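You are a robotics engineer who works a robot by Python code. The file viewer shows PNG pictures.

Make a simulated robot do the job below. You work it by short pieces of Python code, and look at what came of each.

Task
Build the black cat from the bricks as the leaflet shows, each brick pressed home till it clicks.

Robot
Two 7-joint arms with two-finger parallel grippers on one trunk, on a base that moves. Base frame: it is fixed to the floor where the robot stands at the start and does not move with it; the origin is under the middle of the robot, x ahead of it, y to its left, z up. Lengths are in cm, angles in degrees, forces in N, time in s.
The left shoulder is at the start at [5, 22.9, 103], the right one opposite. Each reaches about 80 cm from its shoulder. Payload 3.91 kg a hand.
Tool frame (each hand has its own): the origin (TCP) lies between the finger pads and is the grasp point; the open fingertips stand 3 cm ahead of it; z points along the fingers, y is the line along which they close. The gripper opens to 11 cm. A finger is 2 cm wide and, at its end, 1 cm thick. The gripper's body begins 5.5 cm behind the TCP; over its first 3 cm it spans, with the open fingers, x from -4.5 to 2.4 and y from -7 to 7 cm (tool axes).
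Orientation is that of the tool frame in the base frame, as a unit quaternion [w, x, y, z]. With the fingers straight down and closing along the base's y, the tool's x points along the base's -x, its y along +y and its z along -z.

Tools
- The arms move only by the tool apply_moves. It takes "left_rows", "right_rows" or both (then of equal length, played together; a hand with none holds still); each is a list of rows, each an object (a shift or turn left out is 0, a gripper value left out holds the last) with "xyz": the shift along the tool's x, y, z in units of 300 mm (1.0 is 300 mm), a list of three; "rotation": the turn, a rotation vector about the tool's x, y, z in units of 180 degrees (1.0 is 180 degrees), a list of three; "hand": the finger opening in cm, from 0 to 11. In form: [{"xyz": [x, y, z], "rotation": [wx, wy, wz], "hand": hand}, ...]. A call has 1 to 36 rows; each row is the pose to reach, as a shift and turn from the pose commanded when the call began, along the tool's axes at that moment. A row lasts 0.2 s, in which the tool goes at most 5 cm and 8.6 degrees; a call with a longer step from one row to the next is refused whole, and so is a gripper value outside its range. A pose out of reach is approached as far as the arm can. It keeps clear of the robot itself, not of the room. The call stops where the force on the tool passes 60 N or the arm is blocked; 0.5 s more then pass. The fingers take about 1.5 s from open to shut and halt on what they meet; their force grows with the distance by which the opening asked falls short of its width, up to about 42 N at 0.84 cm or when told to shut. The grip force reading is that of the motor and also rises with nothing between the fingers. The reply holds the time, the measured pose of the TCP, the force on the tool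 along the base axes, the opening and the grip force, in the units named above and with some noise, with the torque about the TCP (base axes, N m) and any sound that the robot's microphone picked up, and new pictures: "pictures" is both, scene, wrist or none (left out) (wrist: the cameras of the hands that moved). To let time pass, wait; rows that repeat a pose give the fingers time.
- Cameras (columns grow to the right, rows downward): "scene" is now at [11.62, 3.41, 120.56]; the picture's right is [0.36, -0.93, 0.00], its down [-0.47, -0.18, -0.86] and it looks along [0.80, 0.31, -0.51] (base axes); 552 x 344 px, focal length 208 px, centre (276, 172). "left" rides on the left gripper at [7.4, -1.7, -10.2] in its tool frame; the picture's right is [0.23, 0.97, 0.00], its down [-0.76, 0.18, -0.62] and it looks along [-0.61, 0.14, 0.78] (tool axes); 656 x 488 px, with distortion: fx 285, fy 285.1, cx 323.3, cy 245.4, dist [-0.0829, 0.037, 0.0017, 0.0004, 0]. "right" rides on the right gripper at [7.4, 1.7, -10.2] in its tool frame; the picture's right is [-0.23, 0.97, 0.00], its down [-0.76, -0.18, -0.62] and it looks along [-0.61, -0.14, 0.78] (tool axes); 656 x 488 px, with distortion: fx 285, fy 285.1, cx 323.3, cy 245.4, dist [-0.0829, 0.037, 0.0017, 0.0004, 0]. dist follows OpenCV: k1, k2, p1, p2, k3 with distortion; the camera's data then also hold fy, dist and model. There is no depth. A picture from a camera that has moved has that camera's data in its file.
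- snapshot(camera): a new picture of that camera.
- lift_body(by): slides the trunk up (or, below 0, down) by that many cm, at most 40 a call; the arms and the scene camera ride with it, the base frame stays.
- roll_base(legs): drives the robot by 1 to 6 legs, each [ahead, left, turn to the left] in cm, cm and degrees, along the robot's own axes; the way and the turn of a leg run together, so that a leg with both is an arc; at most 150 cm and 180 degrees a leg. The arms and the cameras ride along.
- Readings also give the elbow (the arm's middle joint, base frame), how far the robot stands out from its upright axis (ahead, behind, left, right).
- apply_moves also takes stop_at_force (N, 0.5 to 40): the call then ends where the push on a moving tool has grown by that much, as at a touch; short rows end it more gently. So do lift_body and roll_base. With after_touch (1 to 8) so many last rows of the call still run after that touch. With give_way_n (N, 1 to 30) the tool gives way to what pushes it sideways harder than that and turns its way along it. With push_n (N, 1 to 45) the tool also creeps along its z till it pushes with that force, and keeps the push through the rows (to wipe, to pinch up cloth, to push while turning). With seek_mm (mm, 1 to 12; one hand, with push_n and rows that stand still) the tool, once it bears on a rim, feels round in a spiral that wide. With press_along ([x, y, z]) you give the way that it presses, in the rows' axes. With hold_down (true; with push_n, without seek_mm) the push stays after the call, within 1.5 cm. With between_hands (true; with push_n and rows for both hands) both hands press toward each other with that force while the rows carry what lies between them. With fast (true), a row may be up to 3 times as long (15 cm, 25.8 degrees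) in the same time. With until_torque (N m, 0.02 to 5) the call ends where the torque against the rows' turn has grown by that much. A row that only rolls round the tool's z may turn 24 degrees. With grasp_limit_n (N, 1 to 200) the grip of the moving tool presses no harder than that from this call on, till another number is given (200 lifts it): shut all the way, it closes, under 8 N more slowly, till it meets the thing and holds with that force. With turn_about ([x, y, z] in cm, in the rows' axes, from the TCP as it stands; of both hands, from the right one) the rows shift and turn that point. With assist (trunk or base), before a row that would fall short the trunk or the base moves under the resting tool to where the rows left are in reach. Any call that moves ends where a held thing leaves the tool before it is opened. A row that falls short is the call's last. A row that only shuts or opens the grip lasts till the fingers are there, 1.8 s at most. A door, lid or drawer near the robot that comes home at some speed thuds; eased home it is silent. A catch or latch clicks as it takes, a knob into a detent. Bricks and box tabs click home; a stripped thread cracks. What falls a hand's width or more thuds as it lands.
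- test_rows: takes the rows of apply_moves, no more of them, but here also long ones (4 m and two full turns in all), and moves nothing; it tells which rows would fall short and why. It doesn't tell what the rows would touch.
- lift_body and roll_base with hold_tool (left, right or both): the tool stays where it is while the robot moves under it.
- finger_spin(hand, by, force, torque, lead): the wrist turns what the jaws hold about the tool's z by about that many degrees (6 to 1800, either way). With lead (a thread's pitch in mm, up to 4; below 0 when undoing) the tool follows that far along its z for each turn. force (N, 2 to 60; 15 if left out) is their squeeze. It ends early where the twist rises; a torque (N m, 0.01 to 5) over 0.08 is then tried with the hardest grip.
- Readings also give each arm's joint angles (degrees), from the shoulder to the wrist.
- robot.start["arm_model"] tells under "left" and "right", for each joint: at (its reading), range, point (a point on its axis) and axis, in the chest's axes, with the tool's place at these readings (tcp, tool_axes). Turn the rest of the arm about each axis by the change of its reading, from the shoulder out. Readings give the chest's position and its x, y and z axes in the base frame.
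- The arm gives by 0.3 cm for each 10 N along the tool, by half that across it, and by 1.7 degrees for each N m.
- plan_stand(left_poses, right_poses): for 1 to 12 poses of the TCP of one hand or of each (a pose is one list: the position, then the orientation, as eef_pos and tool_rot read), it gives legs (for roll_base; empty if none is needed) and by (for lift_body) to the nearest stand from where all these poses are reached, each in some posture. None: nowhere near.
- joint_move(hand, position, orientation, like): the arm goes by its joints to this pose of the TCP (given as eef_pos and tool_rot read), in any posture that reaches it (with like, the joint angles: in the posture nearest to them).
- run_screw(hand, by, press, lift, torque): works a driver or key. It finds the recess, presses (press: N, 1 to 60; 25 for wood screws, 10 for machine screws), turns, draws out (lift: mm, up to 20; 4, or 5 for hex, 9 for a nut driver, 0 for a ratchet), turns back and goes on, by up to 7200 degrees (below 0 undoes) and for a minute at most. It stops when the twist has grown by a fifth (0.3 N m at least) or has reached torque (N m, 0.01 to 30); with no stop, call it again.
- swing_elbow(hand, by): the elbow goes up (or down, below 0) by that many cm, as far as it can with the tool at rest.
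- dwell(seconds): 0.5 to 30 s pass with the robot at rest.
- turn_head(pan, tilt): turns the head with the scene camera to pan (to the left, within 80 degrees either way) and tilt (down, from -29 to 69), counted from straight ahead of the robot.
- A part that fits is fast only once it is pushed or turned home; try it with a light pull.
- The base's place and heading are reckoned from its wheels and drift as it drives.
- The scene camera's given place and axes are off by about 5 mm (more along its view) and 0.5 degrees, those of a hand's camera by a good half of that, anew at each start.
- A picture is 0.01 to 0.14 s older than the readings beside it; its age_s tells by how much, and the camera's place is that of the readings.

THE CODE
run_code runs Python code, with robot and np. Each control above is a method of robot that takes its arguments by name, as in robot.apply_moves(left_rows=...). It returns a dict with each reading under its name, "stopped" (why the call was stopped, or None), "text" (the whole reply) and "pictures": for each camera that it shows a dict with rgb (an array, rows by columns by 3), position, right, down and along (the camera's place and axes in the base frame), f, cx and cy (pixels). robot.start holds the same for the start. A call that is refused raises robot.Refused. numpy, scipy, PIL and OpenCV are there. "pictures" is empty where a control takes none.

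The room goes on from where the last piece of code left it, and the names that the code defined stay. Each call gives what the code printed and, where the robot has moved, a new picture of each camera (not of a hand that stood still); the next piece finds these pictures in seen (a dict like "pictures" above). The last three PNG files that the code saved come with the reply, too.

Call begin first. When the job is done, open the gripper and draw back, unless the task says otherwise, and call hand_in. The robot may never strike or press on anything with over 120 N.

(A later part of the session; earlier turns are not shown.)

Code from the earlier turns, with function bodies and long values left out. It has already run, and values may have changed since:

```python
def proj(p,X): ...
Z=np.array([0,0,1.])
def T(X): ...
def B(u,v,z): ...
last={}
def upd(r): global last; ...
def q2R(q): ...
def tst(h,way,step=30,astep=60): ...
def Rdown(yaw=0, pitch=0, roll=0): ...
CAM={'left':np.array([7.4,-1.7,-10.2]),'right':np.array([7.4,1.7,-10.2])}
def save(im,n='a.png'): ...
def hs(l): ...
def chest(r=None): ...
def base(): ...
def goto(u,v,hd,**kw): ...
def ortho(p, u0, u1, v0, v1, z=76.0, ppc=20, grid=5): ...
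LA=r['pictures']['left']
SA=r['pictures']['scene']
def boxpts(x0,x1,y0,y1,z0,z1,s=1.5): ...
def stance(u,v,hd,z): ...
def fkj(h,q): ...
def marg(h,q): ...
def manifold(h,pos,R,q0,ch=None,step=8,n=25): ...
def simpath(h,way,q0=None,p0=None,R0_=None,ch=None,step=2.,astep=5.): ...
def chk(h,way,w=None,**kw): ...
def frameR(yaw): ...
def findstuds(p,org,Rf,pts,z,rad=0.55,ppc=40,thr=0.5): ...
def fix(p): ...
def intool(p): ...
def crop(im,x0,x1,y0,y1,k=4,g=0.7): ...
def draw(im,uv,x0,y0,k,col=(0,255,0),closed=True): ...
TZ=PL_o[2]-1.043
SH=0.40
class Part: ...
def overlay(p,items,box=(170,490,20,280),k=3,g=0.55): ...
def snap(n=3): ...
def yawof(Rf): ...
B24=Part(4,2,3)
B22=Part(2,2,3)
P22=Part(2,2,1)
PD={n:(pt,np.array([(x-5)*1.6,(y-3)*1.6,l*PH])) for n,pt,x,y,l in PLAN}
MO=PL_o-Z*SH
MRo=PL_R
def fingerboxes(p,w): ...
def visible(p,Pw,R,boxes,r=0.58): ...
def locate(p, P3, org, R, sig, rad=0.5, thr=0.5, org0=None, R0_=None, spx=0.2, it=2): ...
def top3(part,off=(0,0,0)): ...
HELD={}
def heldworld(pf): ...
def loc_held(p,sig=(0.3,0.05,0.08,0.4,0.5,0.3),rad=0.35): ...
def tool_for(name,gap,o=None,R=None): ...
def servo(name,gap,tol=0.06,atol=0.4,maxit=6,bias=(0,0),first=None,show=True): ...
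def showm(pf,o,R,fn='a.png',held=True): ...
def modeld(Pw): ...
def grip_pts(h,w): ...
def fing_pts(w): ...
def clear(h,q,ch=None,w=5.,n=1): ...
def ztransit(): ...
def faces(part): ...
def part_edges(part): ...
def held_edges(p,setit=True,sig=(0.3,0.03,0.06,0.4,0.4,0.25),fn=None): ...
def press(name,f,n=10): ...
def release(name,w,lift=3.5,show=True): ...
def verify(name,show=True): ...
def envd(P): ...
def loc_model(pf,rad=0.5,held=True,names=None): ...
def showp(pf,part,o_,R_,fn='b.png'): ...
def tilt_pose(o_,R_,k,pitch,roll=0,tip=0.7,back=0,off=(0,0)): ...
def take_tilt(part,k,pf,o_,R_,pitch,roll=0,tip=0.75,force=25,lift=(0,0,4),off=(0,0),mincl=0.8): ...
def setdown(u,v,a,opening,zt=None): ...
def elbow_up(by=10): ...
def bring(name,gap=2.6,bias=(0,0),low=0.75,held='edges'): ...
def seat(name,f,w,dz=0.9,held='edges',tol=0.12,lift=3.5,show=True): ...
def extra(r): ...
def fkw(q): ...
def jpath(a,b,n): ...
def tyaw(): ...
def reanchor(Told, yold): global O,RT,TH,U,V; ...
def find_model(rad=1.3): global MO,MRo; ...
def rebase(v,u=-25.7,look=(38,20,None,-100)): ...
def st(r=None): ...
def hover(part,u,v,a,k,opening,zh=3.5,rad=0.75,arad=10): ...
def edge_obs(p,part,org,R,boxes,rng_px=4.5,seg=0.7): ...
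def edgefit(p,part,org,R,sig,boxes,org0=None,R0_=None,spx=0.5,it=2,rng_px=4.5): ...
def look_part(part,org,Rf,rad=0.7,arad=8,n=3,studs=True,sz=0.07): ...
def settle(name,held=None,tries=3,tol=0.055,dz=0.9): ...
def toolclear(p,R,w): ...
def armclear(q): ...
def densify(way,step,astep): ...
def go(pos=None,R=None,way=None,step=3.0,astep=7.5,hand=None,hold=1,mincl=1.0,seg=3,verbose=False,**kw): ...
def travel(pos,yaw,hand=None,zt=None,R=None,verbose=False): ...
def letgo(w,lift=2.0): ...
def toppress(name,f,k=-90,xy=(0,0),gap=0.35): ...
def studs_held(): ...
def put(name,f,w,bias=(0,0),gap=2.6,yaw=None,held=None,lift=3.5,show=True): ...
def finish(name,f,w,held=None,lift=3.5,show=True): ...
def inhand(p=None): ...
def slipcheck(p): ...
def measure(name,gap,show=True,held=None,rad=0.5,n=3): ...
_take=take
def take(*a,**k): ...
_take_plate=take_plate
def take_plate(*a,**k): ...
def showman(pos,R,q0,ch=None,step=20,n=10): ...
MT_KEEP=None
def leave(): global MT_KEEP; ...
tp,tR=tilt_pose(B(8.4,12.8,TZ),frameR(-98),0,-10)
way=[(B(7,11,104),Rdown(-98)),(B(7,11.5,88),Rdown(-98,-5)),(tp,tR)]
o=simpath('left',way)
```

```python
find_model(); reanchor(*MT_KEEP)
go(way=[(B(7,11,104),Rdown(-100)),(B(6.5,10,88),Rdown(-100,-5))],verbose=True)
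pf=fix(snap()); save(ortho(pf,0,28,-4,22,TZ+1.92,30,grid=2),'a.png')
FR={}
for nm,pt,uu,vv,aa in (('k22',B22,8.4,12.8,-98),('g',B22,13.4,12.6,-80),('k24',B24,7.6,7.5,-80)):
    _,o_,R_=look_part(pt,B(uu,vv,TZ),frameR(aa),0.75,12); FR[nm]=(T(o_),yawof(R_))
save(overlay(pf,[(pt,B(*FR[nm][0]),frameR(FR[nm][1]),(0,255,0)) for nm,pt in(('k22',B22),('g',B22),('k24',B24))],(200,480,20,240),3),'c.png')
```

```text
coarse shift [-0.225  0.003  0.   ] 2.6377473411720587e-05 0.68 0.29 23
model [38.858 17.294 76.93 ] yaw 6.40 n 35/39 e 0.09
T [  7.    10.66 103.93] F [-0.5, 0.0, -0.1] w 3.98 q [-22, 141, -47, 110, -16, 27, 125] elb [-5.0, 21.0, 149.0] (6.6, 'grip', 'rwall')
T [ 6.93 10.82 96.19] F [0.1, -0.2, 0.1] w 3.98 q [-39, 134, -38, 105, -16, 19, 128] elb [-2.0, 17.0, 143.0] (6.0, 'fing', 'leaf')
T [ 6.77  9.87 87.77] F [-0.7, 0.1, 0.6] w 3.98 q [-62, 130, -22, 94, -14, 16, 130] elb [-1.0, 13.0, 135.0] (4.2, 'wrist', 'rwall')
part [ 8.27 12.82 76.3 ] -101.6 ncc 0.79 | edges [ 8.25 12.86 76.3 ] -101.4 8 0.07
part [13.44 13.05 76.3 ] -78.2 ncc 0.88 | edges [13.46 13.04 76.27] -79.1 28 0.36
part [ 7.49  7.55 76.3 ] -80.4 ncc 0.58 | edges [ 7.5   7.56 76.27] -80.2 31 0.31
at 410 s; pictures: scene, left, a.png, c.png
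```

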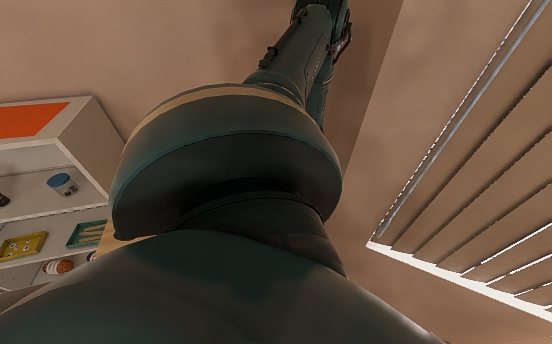

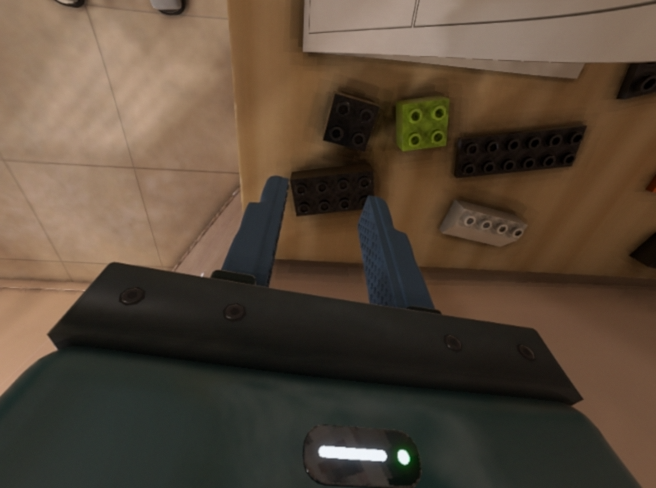

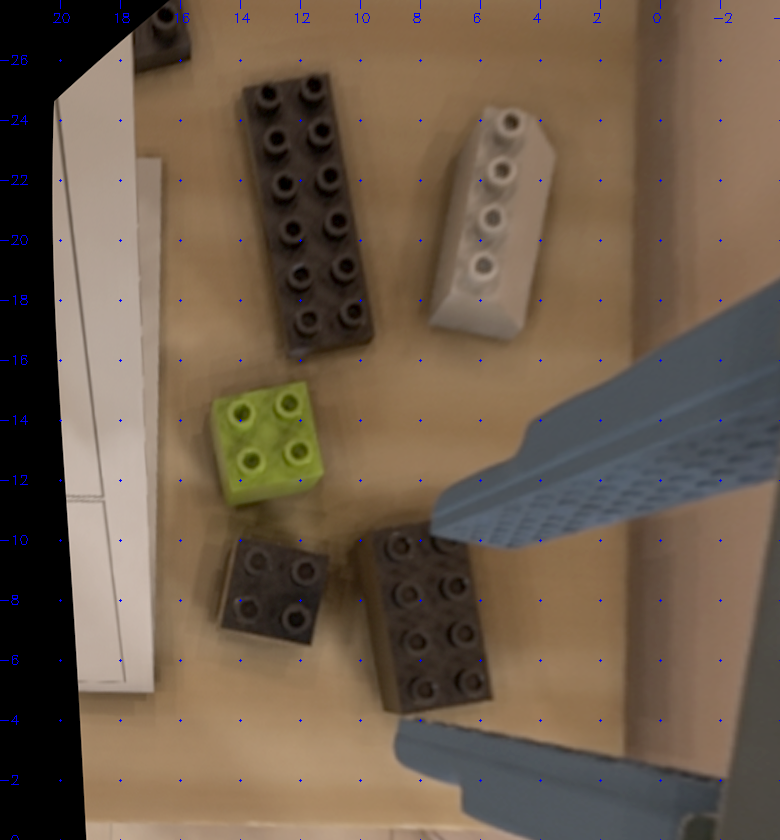

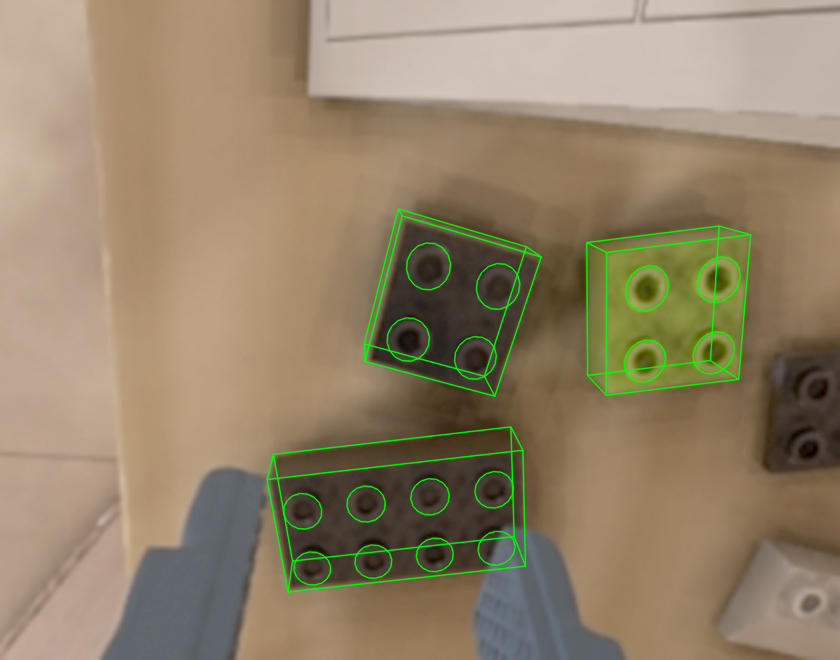

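```python
o_,R_=B(*FR['k22'][0]),frameR(FR['k22'][1])
go(*tilt_pose(o_,R_,0,-10,back=3.2),step=2,seg=2,verbose=True)
pf,o_,R_=look_part(B22,o_,R_); showp(pf,B22,o_,R_)
tp,tR=tilt_pose(o_,R_,0,-10,tip=0.5); print(toolclear(tp,tR,4.0),tst('left',[(tp,tR)]),chk('left',[(tp,tR)]))
```

```text
T [ 7.4  11.52 84.4 ] F [0.3, 0.8, 0.7] w 3.98 q [-67, 117, -8, 89, -58, 24, 163] elb [3.0, 18.0, 132.0] (3.6, 'fing', 'leaf')
Traceback (most recent call last):
  File "code92", line 3, in <module>
    go(*tilt_pose(o_,R_,0,-10,back=3.2),step=2,seg=2,verbose=True)
    ~~^^^^^^^^^^^^^^^^^^^^^^^^^^^^^^^^^^^^^^^^^^^^^^^^^^^^^^^^^^^^
  File "code78", line 28, in go
    if 'every row' not in t: raise RuntimeError(t)
                             ^^^^^^^^^^^^^^^^^^^^^
RuntimeError: left hand would fall short: row 1, 2 (row 1: joint 1 at its end (1 is at the shoulder); short by 1.4 cm and 1.0 degrees; another posture of the arm reaches the last pose; with assist the robot looks for a place from which the rows are in reach)
at 411 s; pictures: scene, left
```

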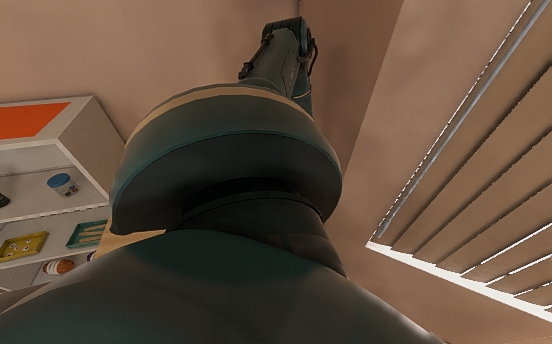

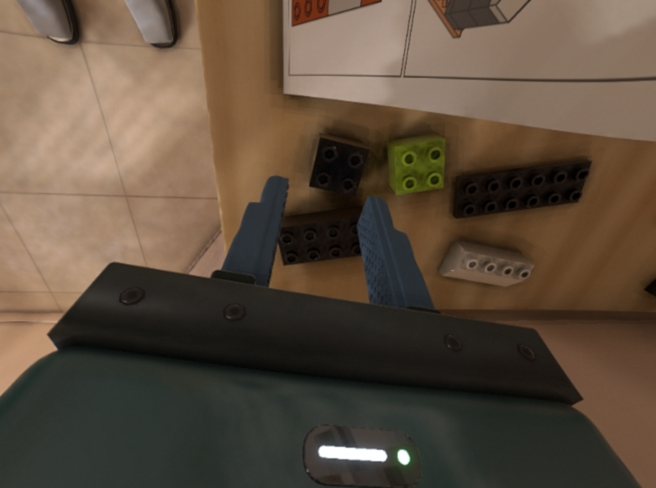

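```python
ch=stance(*base()[0],base()[1],118.5)
showman(*tilt_pose(o_,R_,0,-10,tip=0.5),last['left_joint angles'],ch,n=5)
r=upd(robot.lift_body(by=-8,hold_tool='left')); extra(r); st()
tp,tR=tilt_pose(o_,R_,0,-10,tip=0.5); print(toolclear(tp,tR,4.0),tst('left',[(tp,tR)],step=2),chk('left',[(tp,tR)]))
```

```text
[-63, 135, -29, 96, -1, 18, 117] [-2.0, 11.0, 127.0] (6.3, 'elbow', 'rwall') 2
   [-61, 132, -27, 96, -16, 18, 129] [-1.0, 13.0, 127.0] (6.5, 'fore', 'rwall') 5
   [-58, 128, -26, 96, -31, 20, 141] [0.0, 15.0, 127.0] (6.5, 'fore', 'rwall') 8
   [-54, 123, -24, 96, -46, 23, 153] [2.0, 17.0, 127.0] (6.5, 'fore', 'rwall') 11
   [-49, 117, -22, 96, -60, 29, 162] [3.0, 20.0, 126.0] (6.5, 'fore', 'rwall') 10
   [-42, 110, -21, 96, -72, 36, 168] [5.0, 23.0, 125.0] (6.5, 'fore', 'rwall') 3
   [-31, 103, -24, 96, -82, 44, 171] [6.0, 27.0, 123.0] (6.5, 'fore', 'rwall') 1
T [ 7.37 11.56 84.43] F [-1.2, -0.3, 0.1] w 3.98 q [-40, 121, -28, 100, -57, 30, 161] elb [2.0, 20.0, 131.0] (3.7, 'fing', 'leaf')
(1.6, 'fing', 'leaf') every row is in reach ((1.6, 'fing', 'leaf'), np.float64(0.0), 10, array([-55., 116., -17.,  93., -60.,  28., 162.]))
at 413 s; pictures: scene, right
```

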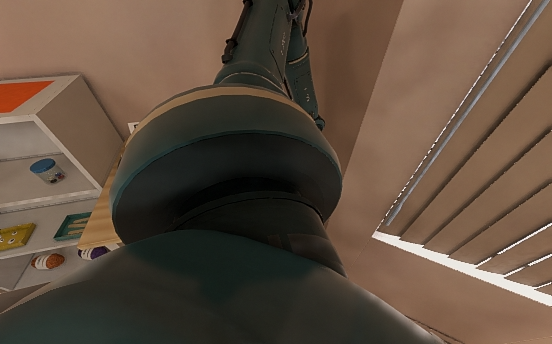

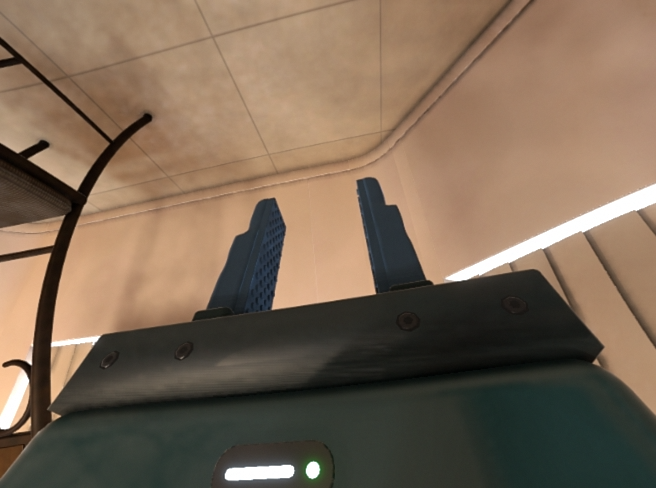

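```python
go(*tilt_pose(o_,R_,0,-10,back=2.6),step=2,seg=2,verbose=True)
pf,o_,R_=look_part(B22,o_,R_)
take_tilt(B22,0,pf,o_,R_,-10,tip=0.5,force=20,lift=(-0.5,-1.0,4))
```

```text
T [ 8.3  11.99 82.  ] F [-1.3, 0.2, 0.3] w 3.98 q [-46, 118, -23, 95, -58, 31, 160] elb [3.0, 20.0, 128.0] (2.5, 'fing', 'leaf')
part [ 8.47 12.75 76.3 ] -101.4 ncc 0.72 | edges [ 8.45 12.74 76.28] -101.7 18 0.19
((1.7, 'fing', 'leaf'), np.float64(0.0), 11, array([-55., 116., -17.,  92., -60.,  29., 161.]))
corr [ 0.16   0.272 -1.939] [ 0.308 -0.512 -0.681]
part [ 8.45 12.74 76.3 ] -101.7 ncc 0.00 | edges [ 8.35 12.71 76.29] -101.6 18 0.13
corr [ 0.153  0.06  -0.794] [-0.19  -0.171  0.379]
T [ 8.41 12.36 79.52] F [0.2, -0.1, -0.3] w 3.98 q [-55, 117, -17, 93, -60, 28, 161] elb [3.0, 19.0, 126.0] (1.8, 'fing', 'leaf')
part [ 8.35 12.71 76.3 ] -101.6 ncc 0.00 | edges [ 8.44 12.84 76.26] -101.6 15 0.2
T [ 8.41 12.36 79.52] F [0.4, -0.8, -0.4] w 3.09 q [-55, 117, -17, 93, -59, 28, 162] elb [3.0, 19.0, 126.0] (1.8, 'fing', 'leaf')
in tool [-0.143 -0.087  3.238]
T [ 7.83 11.51 84.1 ] F [0.3, 0.0, -1.0] w 3.09 q [-42, 122, -26, 98, -56, 31, 160] elb [2.0, 20.0, 130.0] (3.2, 'fing', 'leaf')
held(edges) [-0.191  0.01   3.308] [-0.149 -0.039  0.226] n 12 e 0.04
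at 420 s; pictures: scene, left, b.png
```

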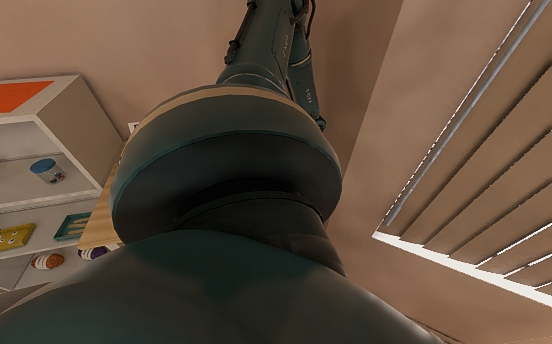

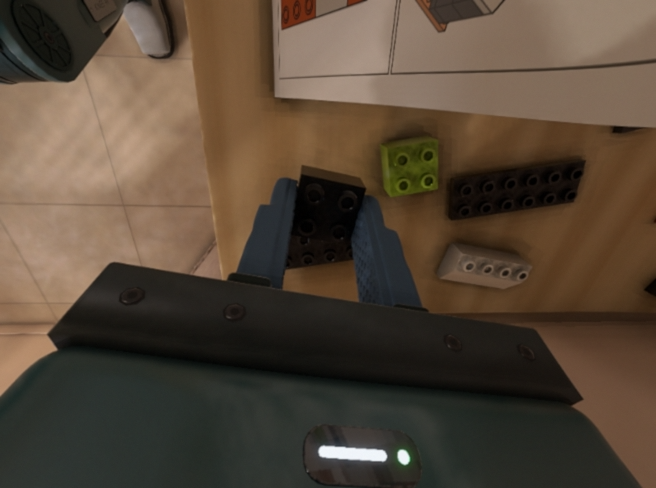

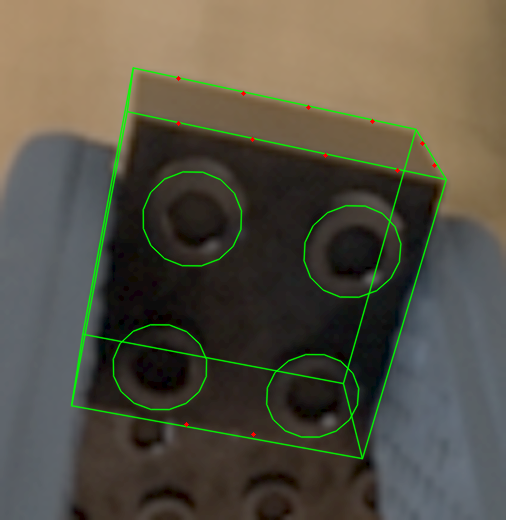

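```python
def comeback(v=35.5):
    go(B(7,11,94),Rdown(-100)); 
    dz=126.5-last['chest position'][2]
    if dz>1: r=upd(robot.lift_body(by=dz)); extra(r)
    go(way=[(B(7,12,104),Rdown(-100)),(B(12,14,111),Rdown(-100))]); st()
    if HELD: slipcheck(snap())
    bu,bv=base()[0]
    print(min(clear('left',last['left_joint angles'],stance(uu,vv,base()[1],last['chest position'][2]),4.0) for uu,vv in zip(np.linspace(bu,-25.7,8),np.linspace(bv,v,8))))
    keep=(T(MO),yawof(MRo))
    r=goto(-25.9,v,base()[1]); assert not r['stopped']; st()
    go(B(38,19,ztransit()+4),Rdown(-100),verbose=True)
    find_model(); reanchor(*keep); print('base',base())
    if HELD: slipcheck(snap())
slipcheck(snap())
comeback()
```

```text
T [ 12.11  14.16 111.  ] F [0.1, 0.5, 0.7] w 3.09 q [8, 137, -56, 104, -39, 50, 135] elb [-3.0, 33.0, 148.0] (7.2, 'fing', 'leaf')
(5.0, 'fing', 'leaf')
base (array([-26.155,  35.544]), np.float64(-89.6042572964137)) None
T [ 33.82  13.71 111.02] F [0.1, 0.3, 0.4] w 3.09 q [8, 137, -56, 103, -39, 50, 135] elb [19.0, 33.0, 148.0] (10.0, 'grip', 'rwall')
T [ 35.5   15.67 103.23] F [0.0, -0.1, 0.0] w 3.09 q [5, 128, -62, 101, -42, 40, 133] elb [22.0, 31.0, 145.0] (10.6, 'grip', 'leaf')
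T [36.95 17.88 94.67] F [0.8, -0.1, 0.7] w 3.09 q [0, 116, -66, 95, -45, 32, 131] elb [25.0, 30.0, 138.0] (9.8, 'grip', 'leaf')
T [38.17 19.02 89.69] F [-0.9, 0.1, 0.3] w 3.09 q [0, 108, -68, 89, -48, 29, 131] elb [27.0, 30.0, 134.0] (10.7, 'grip', 'leaf')
coarse shift [ 0.283 -0.042  0.   ] 1.3262704787742052e-05 0.74 0.41 10
model [39.351 17.268 77.069] yaw 6.12 n 19/20 e 0.31
base (array([-26.45 ,  35.419]), np.float64(-89.36973270601494))
at 431 s; pictures: scene, right, left, c.png
```

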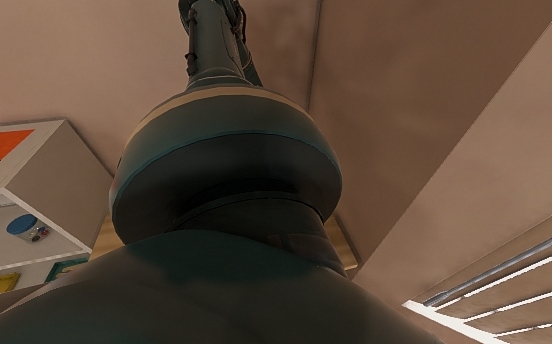

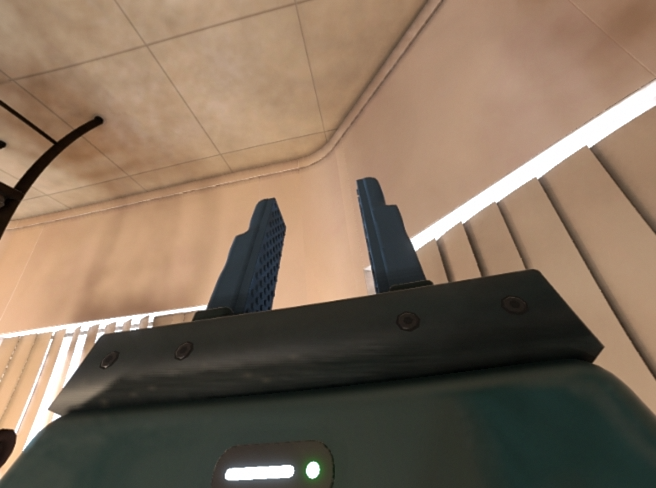

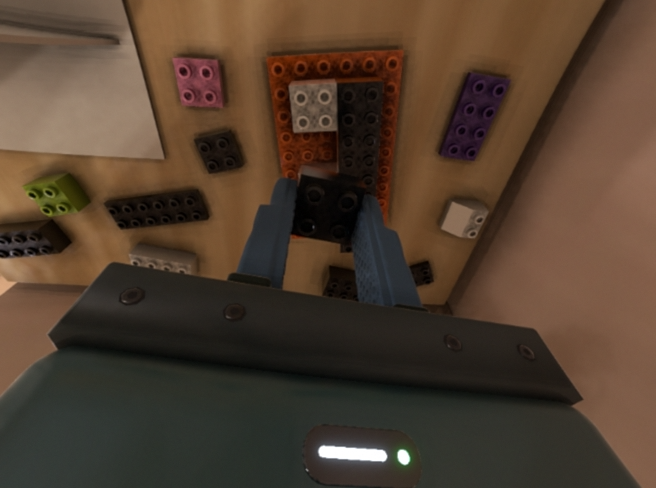

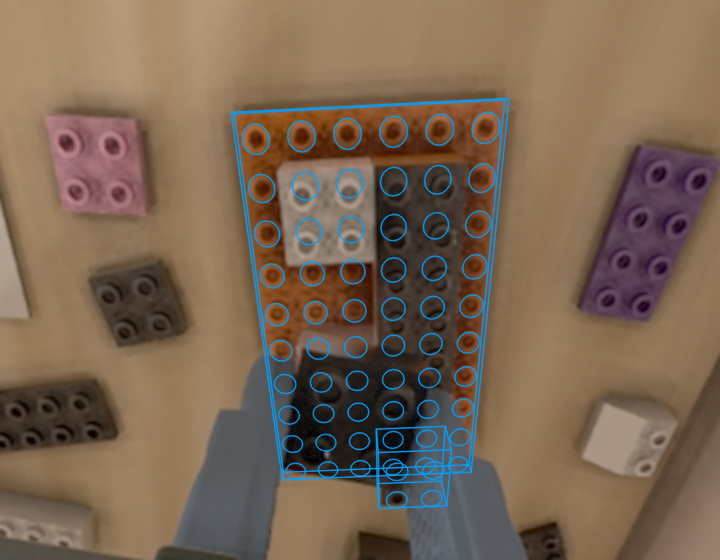

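```python
setdown(38,31,-95,5.0)
h=hover(B22,38,31,-5,-90,5.0)
take(B22,-90,*h,tip=0.3,studs=True)
put('k22b',20,4.4)
```

```text
T [37.75 30.64 80.9 ] F [-0.8, 0.6, -0.1] w 3.09 q [-8, 96, -76, 81, -48, 22, 132] elb [27.0, 30.0, 128.0] (6.3, 'grip', 'model')
STOPPED stopped in row 10 (left hand): the force on the tool changed by as much as was asked; the commanded pose now lies on the row's line, as far along as the tool got
T [37.99 30.55 79.53] F [-0.1, 1.0, -0.2] w 3.09 q [-8, 94, -76, 78, -49, 22, 132] elb [28.0, 31.0, 126.0] (5.0, 'grip', 'model')
T [38.15 31.2  83.29] F [0.1, 0.5, 0.3] w 4.98 q [20, 102, -105, 84, -16, 18, 96] elb [27.0, 33.0, 130.0] (9.9, 'grip', 'model')
part [38.16 30.95 76.3 ] -5.0 ncc 0.61 | edges [38.12 30.99 76.27] -5.2 17 0.22
((5.9, 'grip', 'model'), np.float64(0.0), 36, array([  23.,   94., -111.,   77.,   -9.,   17.,   91.]))
corr [-0.098 -0.154 -3.461] [0.14  0.312 0.043]
part [38.15 31.08 76.3 ] -6.0 ncc 0.63 | edges [38.13 31.09 76.26] -5.3 18 0.31
corr [-0.011  0.14  -0.59 ] [-0.337  0.149 -0.074]
T [38.14 30.97 79.28] F [0.1, 0.7, 0.5] w 4.98 q [22, 94, -110, 77, -7, 17, 90] elb [27.0, 32.0, 126.0] (6.0, 'grip', 'model')
part [38.03 30.97 76.3 ] -6.1 ncc 0.62 | edges [38.01 31.   76.3 ] -5.6 14 0.21
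in tool [-0.046 -0.027  2.942] [-0.294  0.081  0.365]
held(edges) [-0.031  0.019  2.939] [ 0.024  0.087 -0.014] n 10 e 0.08
T [37.97 30.87 83.23] F [0.5, 0.6, 0.0] w 3.09 q [18, 102, -103, 84, -16, 18, 97] elb [27.0, 33.0, 130.0] (9.8, 'grip', 'model')
held(edges) [-0.055  0.01   2.956] [-0.021 -0.114 -0.016] n 10 e 0.08
T [41.18 11.23 84.86] F [0.3, 0.3, 0.1] w 3.09 q [4, 87, -50, 64, -68, 48, 152] elb [28.0, 29.0, 124.0] (7.8, 'grip', 'bwall')
model [39.104 17.246 76.909] yaw 6.22 n 15/15 e 0.18
  >> k22b offset [-0.167 -0.139  2.382] rot [-0.32 -0.12 -0.36]
model [39.156 17.218 77.067] yaw 6.15 n 15/15 e 0.24
  >> k22b offset [-0.014 -0.126  0.766] rot [-0.11  0.38 -0.3 ]
model [39.032 17.221 77.096] yaw 6.20 n 15/15 e 0.22
  >> k22b offset [-0.006 -0.004  0.742] rot [-0.12  0.33  0.26]
STOPPED stopped in row 5 (left hand): the force on the tool changed by as much as was asked; the commanded pose now lies on the row's line, as far along as the tool got
model [39.038 17.25  77.058] yaw 6.17 n 14/14 e 0.21
  >> k22b offset [ 0.038 -0.003  0.23 ] rot [-0.16  0.33  0.37]
T [41.24 11.09 82.79] F [0.3, -0.1, 2.5] w 3.09 q [6, 82, -50, 60, -72, 50, 153] elb [27.0, 29.0, 121.0] (7.5, 'grip', 'rwall')
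T [41.38 11.17 82.47] F [-1.5, 3.1, 19.4] w 3.09 q [6, 82, -50, 58, -72, 49, 152] elb [27.0, 29.0, 120.0] (7.2, 'upper', 'prop1')
  * ['heard: click']
model [38.965 17.165 76.9  ] yaw 6.09 n 14/14 e 0.27
  >> k22b offset [ 0.032  0.002 -0.071] rot [ 0.04 -0.03  0.46]
unload [-0.3, 0.3, 3.21] [0.6, 0.5, 2.2] None
T [41.49 11.14 86.05] F [-0.4, 0.3, -0.4] w 4.37 q [4, 89, -50, 65, -68, 49, 154] elb [28.0, 29.0, 124.0] (7.5, 'grip', 'rwall')
model [38.911 17.483 77.072] yaw 5.94 n 15/15 e 0.11
  verify k22b [ 0.     0.005 -0.088] [ 0.034  0.324 -0.017] 14 0.11
at 462 s; pictures: scene, left, b.png, a.png
```

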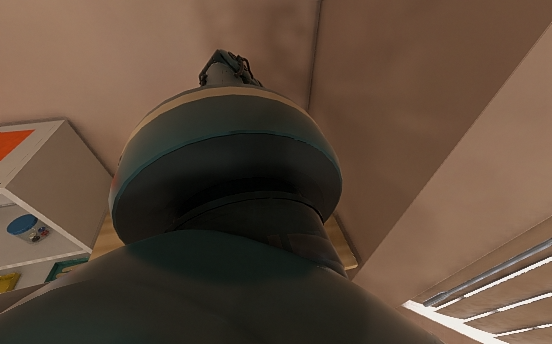

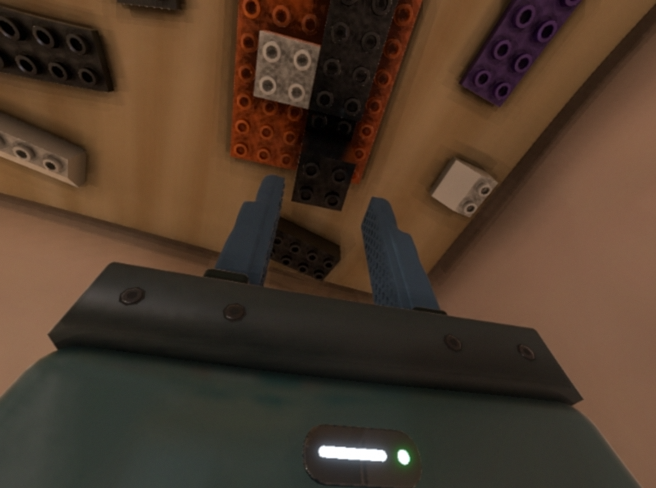

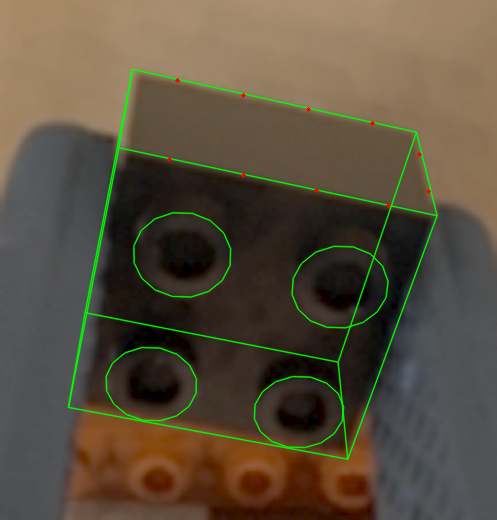

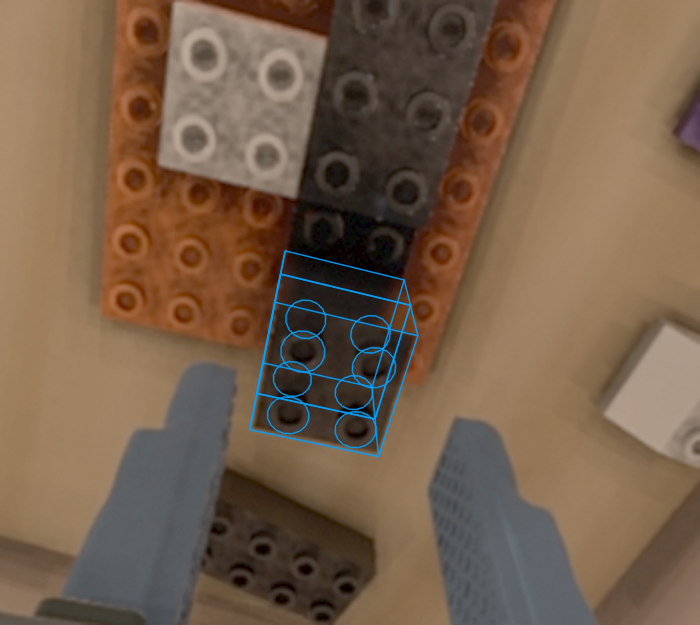

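```python
pR=np.array([93.27,43.68,106.39]); RR=q2R([0.0,-0.111,0.994,0.0])
def boxw(x0,x1,y0,y1,z0,z1):
    c=[(x0,y0),(x1,y0),(x1,y1),(x0,y1)]
    return [np.array([(x,y,z) for x,y in c+c[:1]]) for z in(z0,z1)]+[np.array([(x,y,z0),(x,y,z1)]) for x,y in c]
def gover(p,box,k,pR,RR,cy):
    im=crop(p['rgb'],*box,k,0.5)
    for b,col in (((-2.4,2.4,-6,6,-11.5,-5.5),(0,255,0)),((5.5,10,cy-2,cy+2,-13.5,-8.6),(255,255,0)),((-4.5,-2.4,-6,6,-11.5,-5.5),(255,0,0))):
        for l in boxw(*b): draw(im,proj(p,pR+RR.apply(l)),box[0],box[2],k,col,False)
    return im
a=gover(LA,(260,420,140,310),5,pR,RR,1.7)[::-1,::-1]
b=gover(SA,(185,275,150,260),8,pR,RR,1.7)
save(hs([a,b]))
c=crop(SA['rgb'],0,160,215,335,7,0.5); save(c,'b.png')
```

```text
at 462 s; pictures: a.png, b.png
```

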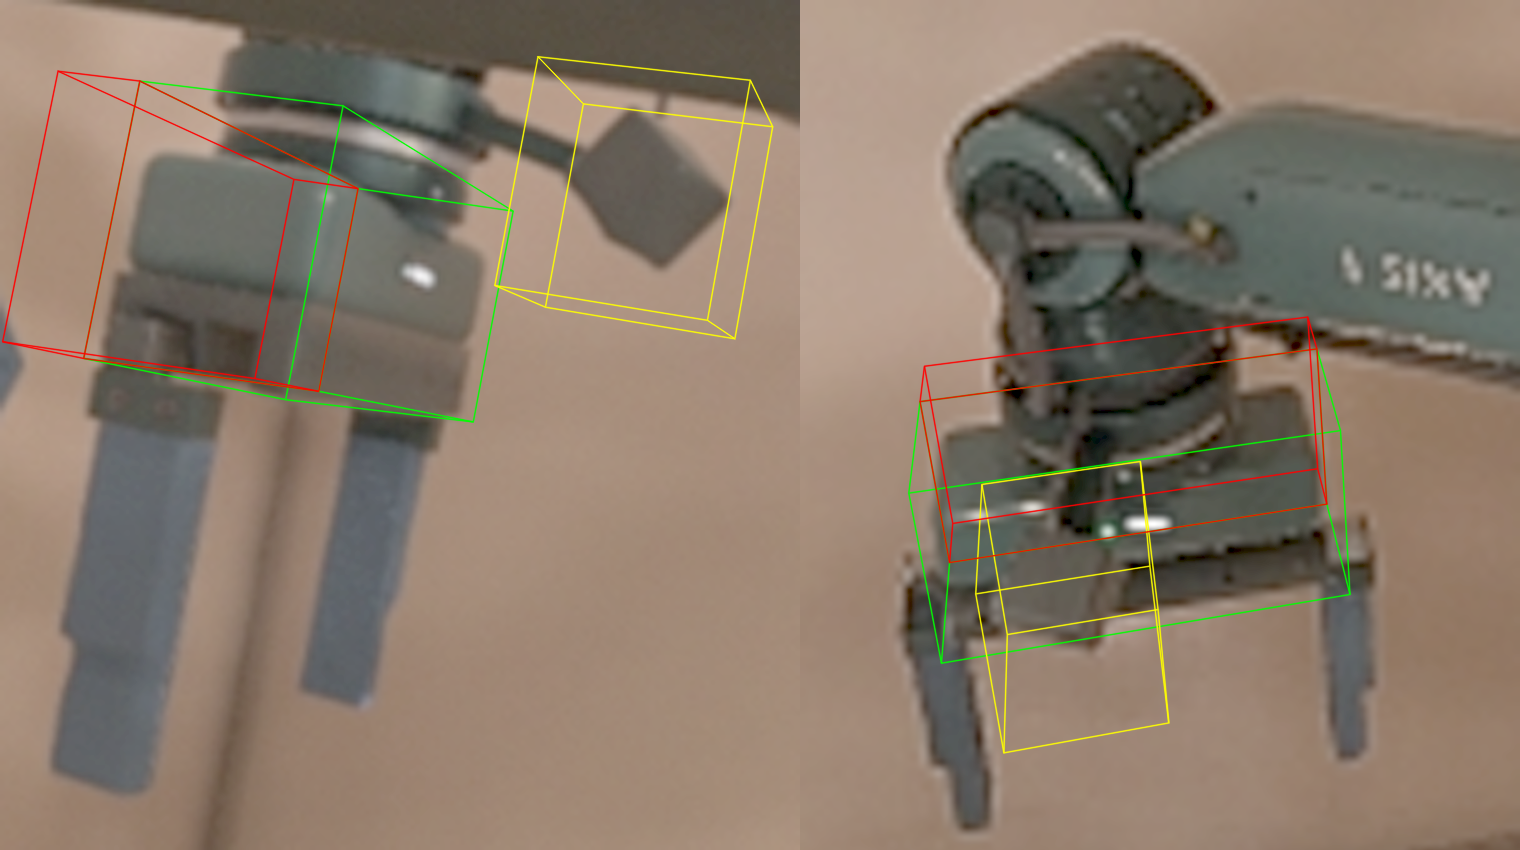

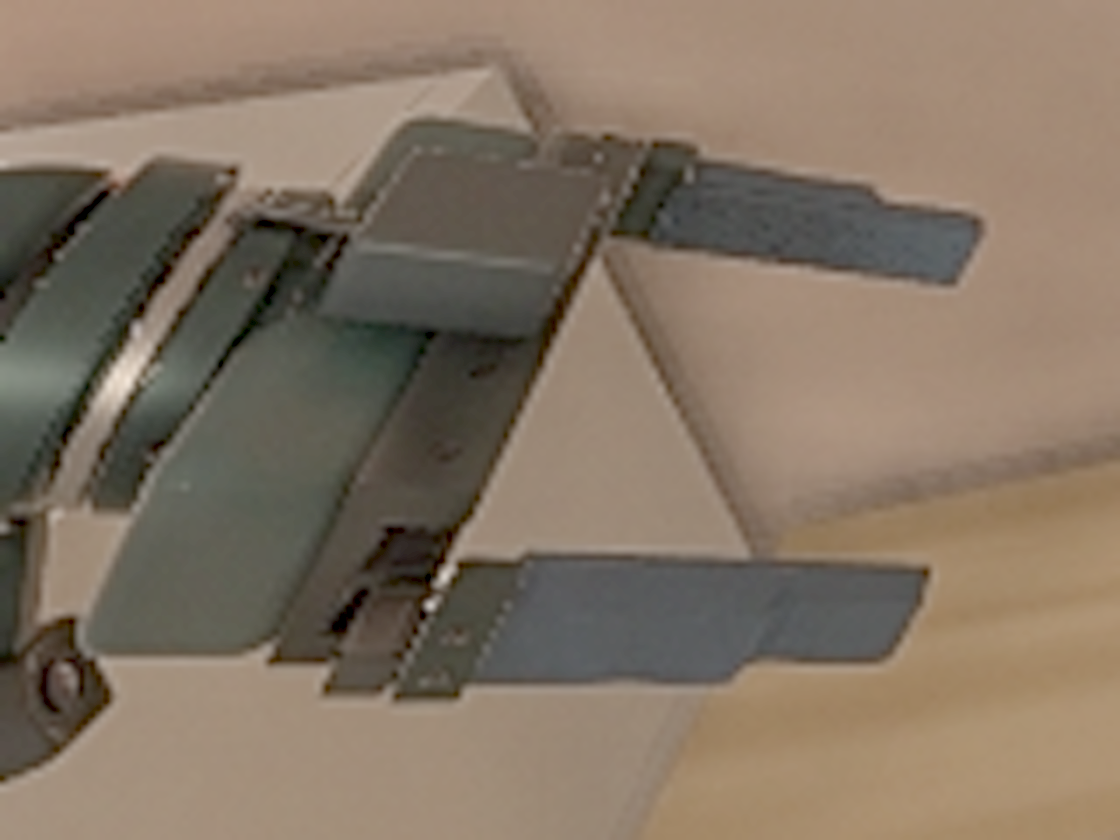

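```python
def grip_pts(h,w):
    cy=CAM[h][1]; W=max(5.9,w/2+1.6); L=[boxpts(-2.4,2.4,-W,W,-10.4,-5.5,1.6),boxpts(-4.5,-2.4,-2,2,-9.6,-5.5,1.6),boxpts(-3.5,-2.4,-4,4,-9.6,-5.5,2)]
    for x,z in((8.2,-9.4),(9.9,-11.3),(7.6,-13.1),(6.3,-11.5),(7.0,-10.2),(9.1,-10.3),(4.5,-12.2)):
        L.append(np.array([(x,cy+y,z) for y in(-1.7,0,1.7)]))
    return np.vstack(L)
travel(B(45,8,90),-100,hand=5.0); st()
pf=fix(snap()); save(ortho(pf,36,58,-4,20,TZ+0.64,30,grid=2),'a.png')
SLx=Part(2,2,3,'+x')
CP={}
for nm,pt,uu,vv,aa in (('p22',P22,50,3.9,28),('k24',B24,42.4,2.4,-102),('wsl',SLx,52,12.2,-95)):
    _,o_,R_=look_part(pt,B(uu,vv,TZ),frameR(aa),0.75,12); CP[nm]=(T(o_),yawof(R_))
save(overlay(pf,[(pt,B(*CP[nm][0]),frameR(CP[nm][1]),(0,255,0)) for nm,pt in(('p22',P22),('k24',B24),('wsl',SLx))],(200,520,20,240),3),'c.png')
```

```text
T [44.79  7.89 90.07] F [-0.3, 0.3, -0.1] w 4.99 q [13, 84, -42, 54, -77, 63, 134] elb [27.0, 29.0, 122.0] (4.6, 'grip', 'bwall')
part [49.87  4.26 76.3 ] 27.1 ncc 0.69 | edges [49.83  4.3  76.29] 27.0 12 0.26
part [42.21  2.8  76.3 ] -102.0 ncc 0.57 | edges [42.19  2.85 76.28] -101.7 25 0.15
part [51.86 12.67 76.3 ] -91.4 ncc 0.88 | edges [51.92 12.67 76.27] -91.1 21 0.56
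at 464 s; pictures: scene, left, a.png, c.png
```

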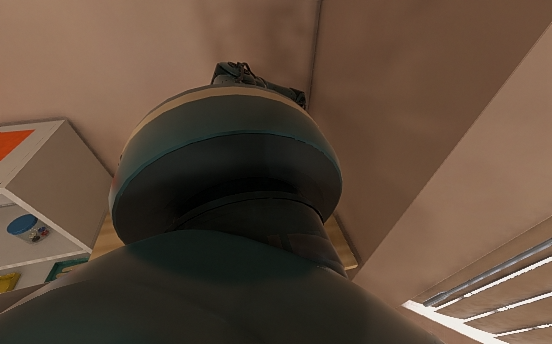

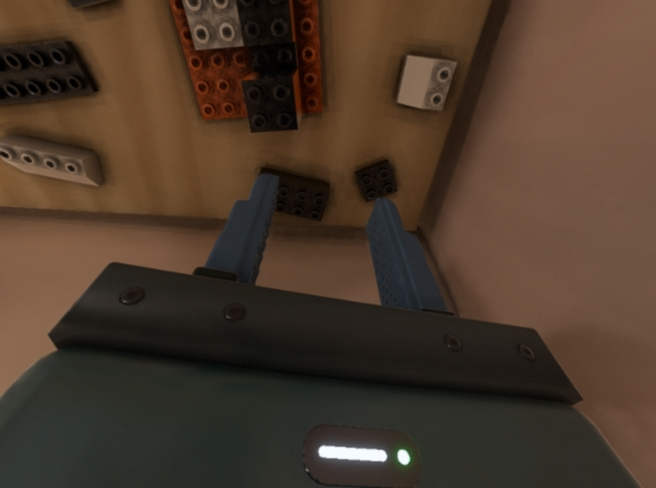

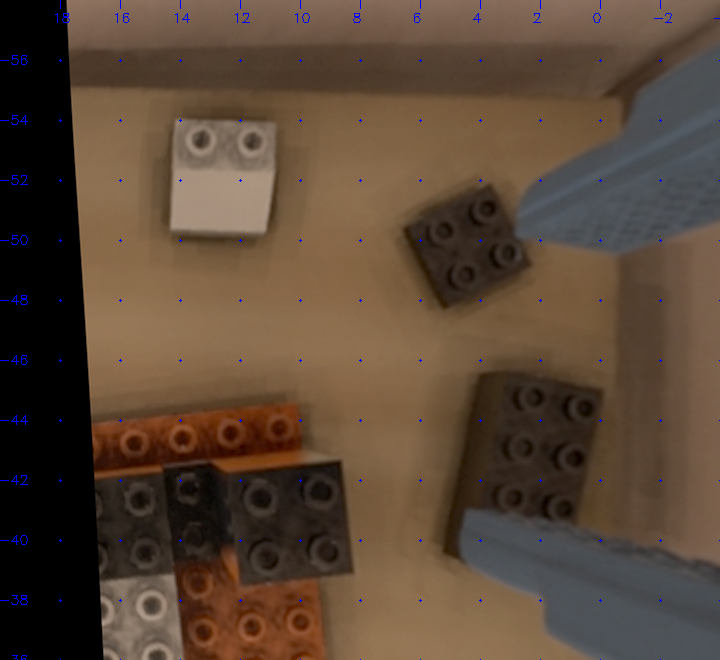

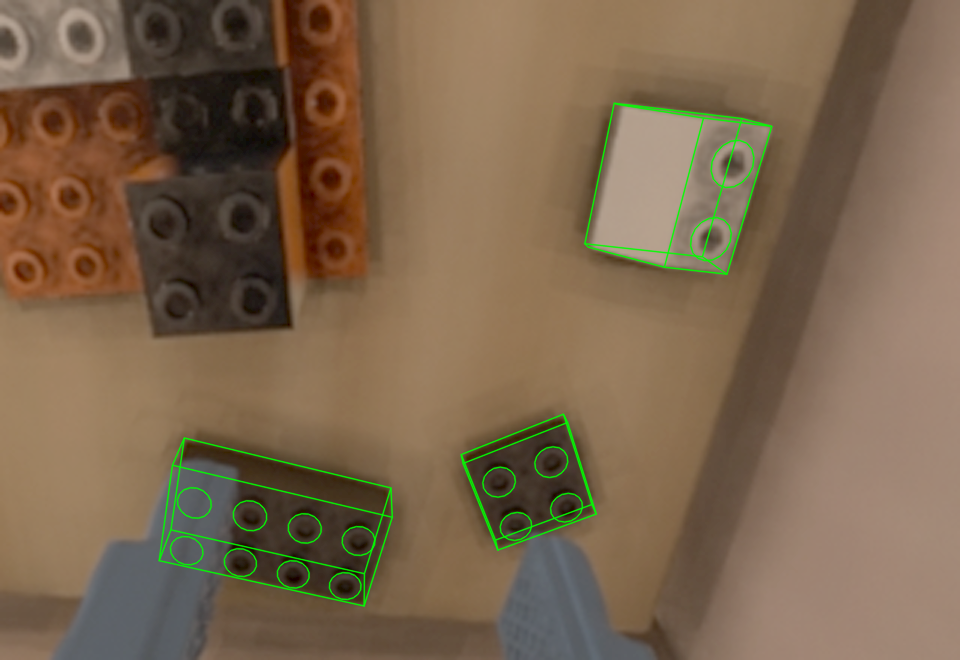

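```python
def scan(nm,k_list,p_list,w,tip):
    o_,R_=B(*CP[nm][0]),frameR(CP[nm][1])
    for k in k_list:
        print(nm,'yaw',round(CP[nm][1]+k),[(p,)+toolclear(*tilt_pose(o_,R_,k,p,tip=tip),w)[::2] for p in p_list])
scan('p22',[-90,-80,-72],[10,15,20,25,30],4.6,0.35)
scan('k24',[0],[10,15,20,25],7.6,0.6)
scan('wsl',[90],[0,8,15,22],4.6,0.5)
o_,R_=B(*CP['p22'][0]),frameR(CP['p22'][1])
showman(*tilt_pose(o_,R_,-78,22,tip=0.35),[30,75,-80,50,-60,40,160])
print('k24');o_,R_=B(*CP['k24'][0]),frameR(CP['k24'][1])
showman(*tilt_pose(o_,R_,0,18,tip=0.6),[30,75,-80,50,-60,40,130],step=30)
print('wsl');o_,R_=B(*CP['wsl'][0]),frameR(CP['wsl'][1])
showman(*tilt_pose(o_,R_,90,15,tip=0.6),[30,75,-80,50,-60,40,-130],step=30)
```

```text
p22 yaw -63 [(10, -0.0, 'bwall'), (15, 0.3, 'bwall'), (20, 0.6, 'bwall'), (25, 1.0, 'bwall'), (30, 1.3, 'bwall')]
p22 yaw -53 [(10, 0.4, 'bwall'), (15, 0.8, 'bwall'), (20, 1.2, 'bwall'), (25, 1.7, 'bwall'), (30, 1.2, 'model')]
p22 yaw -45 [(10, 0.8, 'bwall'), (15, 1.3, 'bwall'), (20, 1.8, 'bwall'), (25, 2.2, 'bwall'), (30, 1.2, 'model')]
k24 yaw -102 [(10, 1.2, 'rwall'), (15, 1.9, 'rwall'), (20, 2.3, 'model'), (25, 1.7, 'model')]
wsl yaw -1 [(0, -1.2, 'bwall'), (8, 0.4, 'bwall'), (15, 1.4, 'bwall'), (22, 2.5, 'bwall')]
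   [53, 63, -142, 28, 15, 28, 136] [24.0, 20.0, 116.0] (6.5, 'upper', 'prop1') 4
   [50, 65, -129, 28, 2, 28, 141] [24.0, 21.0, 116.0] (6.2, 'upper', 'prop1') 17
   [45, 66, -116, 28, -12, 28, 146] [24.0, 21.0, 116.0] (6.0, 'upper', 'prop1') 25
   [40, 67, -103, 28, -25, 29, 151] [24.0, 22.0, 115.0] (5.8, 'upper', 'prop1') 21
   [34, 67, -89, 28, -37, 30, 155] [24.0, 23.0, 115.0] (5.6, 'upper', 'prop1') 17
   [29, 67, -74, 28, -49, 31, 158] [24.0, 24.0, 114.0] (5.4, 'upper', 'prop1') 13
   [23, 66, -59, 28, -61, 34, 161] [24.0, 24.0, 114.0] (5.1, 'elbow', 'leaf') 11
   [18, 64, -45, 28, -73, 36, 163] [24.0, 25.0, 113.0] (4.2, 'elbow', 'leaf') 9
   [15, 62, -30, 28, -85, 39, 163] [23.0, 25.0, 112.0] (3.2, 'elbow', 'leaf') 8
   [12, 59, -15, 28, -98, 42, 163] [23.0, 26.0, 111.0] (2.0, 'elbow', 'leaf') 8
   [11, 56, -1, 28, -110, 45, 162] [22.0, 25.0, 110.0] (0.7, 'elbow', 'leaf') 9
   [12, 52, 13, 28, -124, 49, 160] [21.0, 25.0, 108.0] (-0.6, 'elbow', 'leaf') 12
   [14, 49, 27, 28, -137, 52, 157] [20.0, 24.0, 107.0] (-1.7, 'elbow', 'leaf') 15
   [17, 46, 41, 28, -150, 54, 153] [20.0, 23.0, 107.0] (-2.3, 'elbow', 'leaf') 14
k24
   [59, 67, -137, 37, 6, 40, 90] [25.0, 20.0, 118.0] (6.7, 'upper', 'prop1') 10
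   [50, 70, -116, 37, -12, 40, 97] [25.0, 22.0, 117.0] (6.1, 'upper', 'prop1') 31
   [39, 70, -94, 37, -28, 42, 102] [25.0, 23.0, 117.0] (5.8, 'upper', 'prop1') 34
   [28, 70, -71, 37, -43, 44, 107] [25.0, 25.0, 116.0] (5.5, 'upper', 'prop1') 34
   [17, 68, -49, 37, -59, 47, 111] [25.0, 26.0, 114.0] (5.3, 'upper', 'prop1') 34
   [10, 64, -26, 37, -76, 52, 113] [24.0, 27.0, 112.0] (3.9, 'elbow', 'leaf') 34
   [7, 58, -5, 37, -94, 58, 114] [23.0, 27.0, 110.0] (1.4, 'elbow', 'leaf') 34
   [8, 51, 15, 37, -114, 65, 112] [21.0, 26.0, 108.0] (-1.3, 'elbow', 'leaf') 34
   [12, 45, 34, 37, -134, 71, 108] [19.0, 25.0, 106.0] (-3.2, 'elbow', 'leaf') 29
   [19, 39, 52, 37, -155, 75, 101] [17.0, 22.0, 105.0] (-2.9, 'elbow', 'leaf') 8
wsl
   [53, 66, -146, 28, -9, 33, -155] [24.0, 21.0, 117.0] (5.4, 'fore', 'bwall') 1
   [47, 68, -125, 28, -29, 35, -149] [25.0, 22.0, 116.0] (5.4, 'fore', 'bwall') 21
   [38, 70, -103, 28, -46, 37, -144] [25.0, 23.0, 116.0] (5.4, 'fore', 'bwall') 26
   [29, 70, -81, 28, -63, 40, -141] [25.0, 25.0, 115.0] (5.4, 'fore', 'bwall') 26
   [19, 68, -57, 28, -78, 43, -139] [25.0, 26.0, 114.0] (5.3, 'upper', 'prop1') 26
   [12, 66, -34, 28, -95, 47, -139] [24.0, 26.0, 113.0] (4.7, 'elbow', 'leaf') 26
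   [8, 61, -12, 28, -113, 52, -140] [23.0, 27.0, 111.0] (2.9, 'elbow', 'leaf') 26
   [8, 56, 10, 28, -132, 57, -144] [22.0, 27.0, 110.0] (0.9, 'elbow', 'leaf') 26
   [11, 51, 30, 28, -152, 60, -149] [21.0, 26.0, 108.0] (-1.0, 'elbow', 'leaf') 12
at 464 s; pictures: none, as the robot has not moved
```

```python
elbow_up(6)
o_,R_=B(*CP['k24'][0]),frameR(CP['k24'][1])
tp,tR=tilt_pose(o_,R_,0,17,back=3.5)
go(way=[(tp+Z*3,tR),(tp,tR)],hand=7.8,step=2,seg=2,verbose=True)
pf,o_,R_=look_part(B24,o_,R_)
take_tilt(B24,0,pf,o_,R_,17,tip=0.6,force=20,lift=(0,0.5,6)); slipcheck(snap())
```

```text
elbow [ 27.169  28.552 122.17 ] -> [ 27.209  26.585 124.78 ]
T [44.78  7.93 90.03] F [0.4, 0.1, -0.3] w 4.99 q [79, 85, -121, 54, -63, 56, 131] elb [27.0, 27.0, 125.0] (4.6, 'grip', 'bwall')
T [43.28  5.71 87.23] F [0.1, 0.3, 0.1] w 7.81 q [71, 84, -120, 54, -45, 45, 119] elb [27.0, 26.0, 124.0] (3.9, 'grip', 'rwall')
T [42.52  4.24 84.38] F [-0.2, 0.2, -0.5] w 7.81 q [62, 80, -118, 50, -27, 39, 107] elb [26.0, 25.0, 122.0] (3.2, 'grip', 'rwall')
T [42.67  4.48 83.02] F [0.2, -0.9, 0.5] w 7.81 q [58, 77, -117, 48, -23, 38, 104] elb [26.0, 24.0, 121.0] (3.4, 'grip', 'rwall')
part [42.08  2.76 76.3 ] -101.8 ncc 0.78 | edges [42.08  2.69 76.23] -101.9 27 0.22
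((2.1, 'grip', 'rwall'), np.float64(0.01), 31, array([  49.,   68., -115.,   36.,  -14.,   41.,   98.]))
corr [-0.285 -0.984 -2.859] [ 0.277 -0.113 -0.462]
part [42.08  2.69 76.3 ] -101.9 ncc 0.00 | edges [42.18  2.58 76.26] -101.9 29 0.17
corr [-0.071 -0.336 -0.69 ] [-0.173  0.306  0.421]
T [42.38  3.28 79.43] F [-1.0, 0.9, -0.7] w 7.81 q [49, 68, -114, 34, -14, 41, 98] elb [25.0, 22.0, 117.0] (2.0, 'grip', 'rwall')
part [42.18  2.58 76.3 ] -101.9 ncc 0.00 | edges [42.2   2.52 76.29] -101.9 28 0.1
T [42.39  3.29 79.44] F [-0.2, -0.5, 0.0] w 6.28 q [49, 68, -114, 34, -14, 41, 98] elb [25.0, 22.0, 117.0] (2.1, 'grip', 'rwall')
in tool [0.323 0.006 3.232]
T [42.27  3.67 86.34] F [-1.0, 0.1, -0.8] w 6.28 q [67, 82, -118, 54, -36, 40, 113] elb [27.0, 26.0, 123.0] (2.6, 'grip', 'rwall')
held(edges) [0.301 0.04  3.239] [ 0.114 -0.272  0.077] n 20 e 0.12
at 476 s; pictures: scene, left, b.png
```

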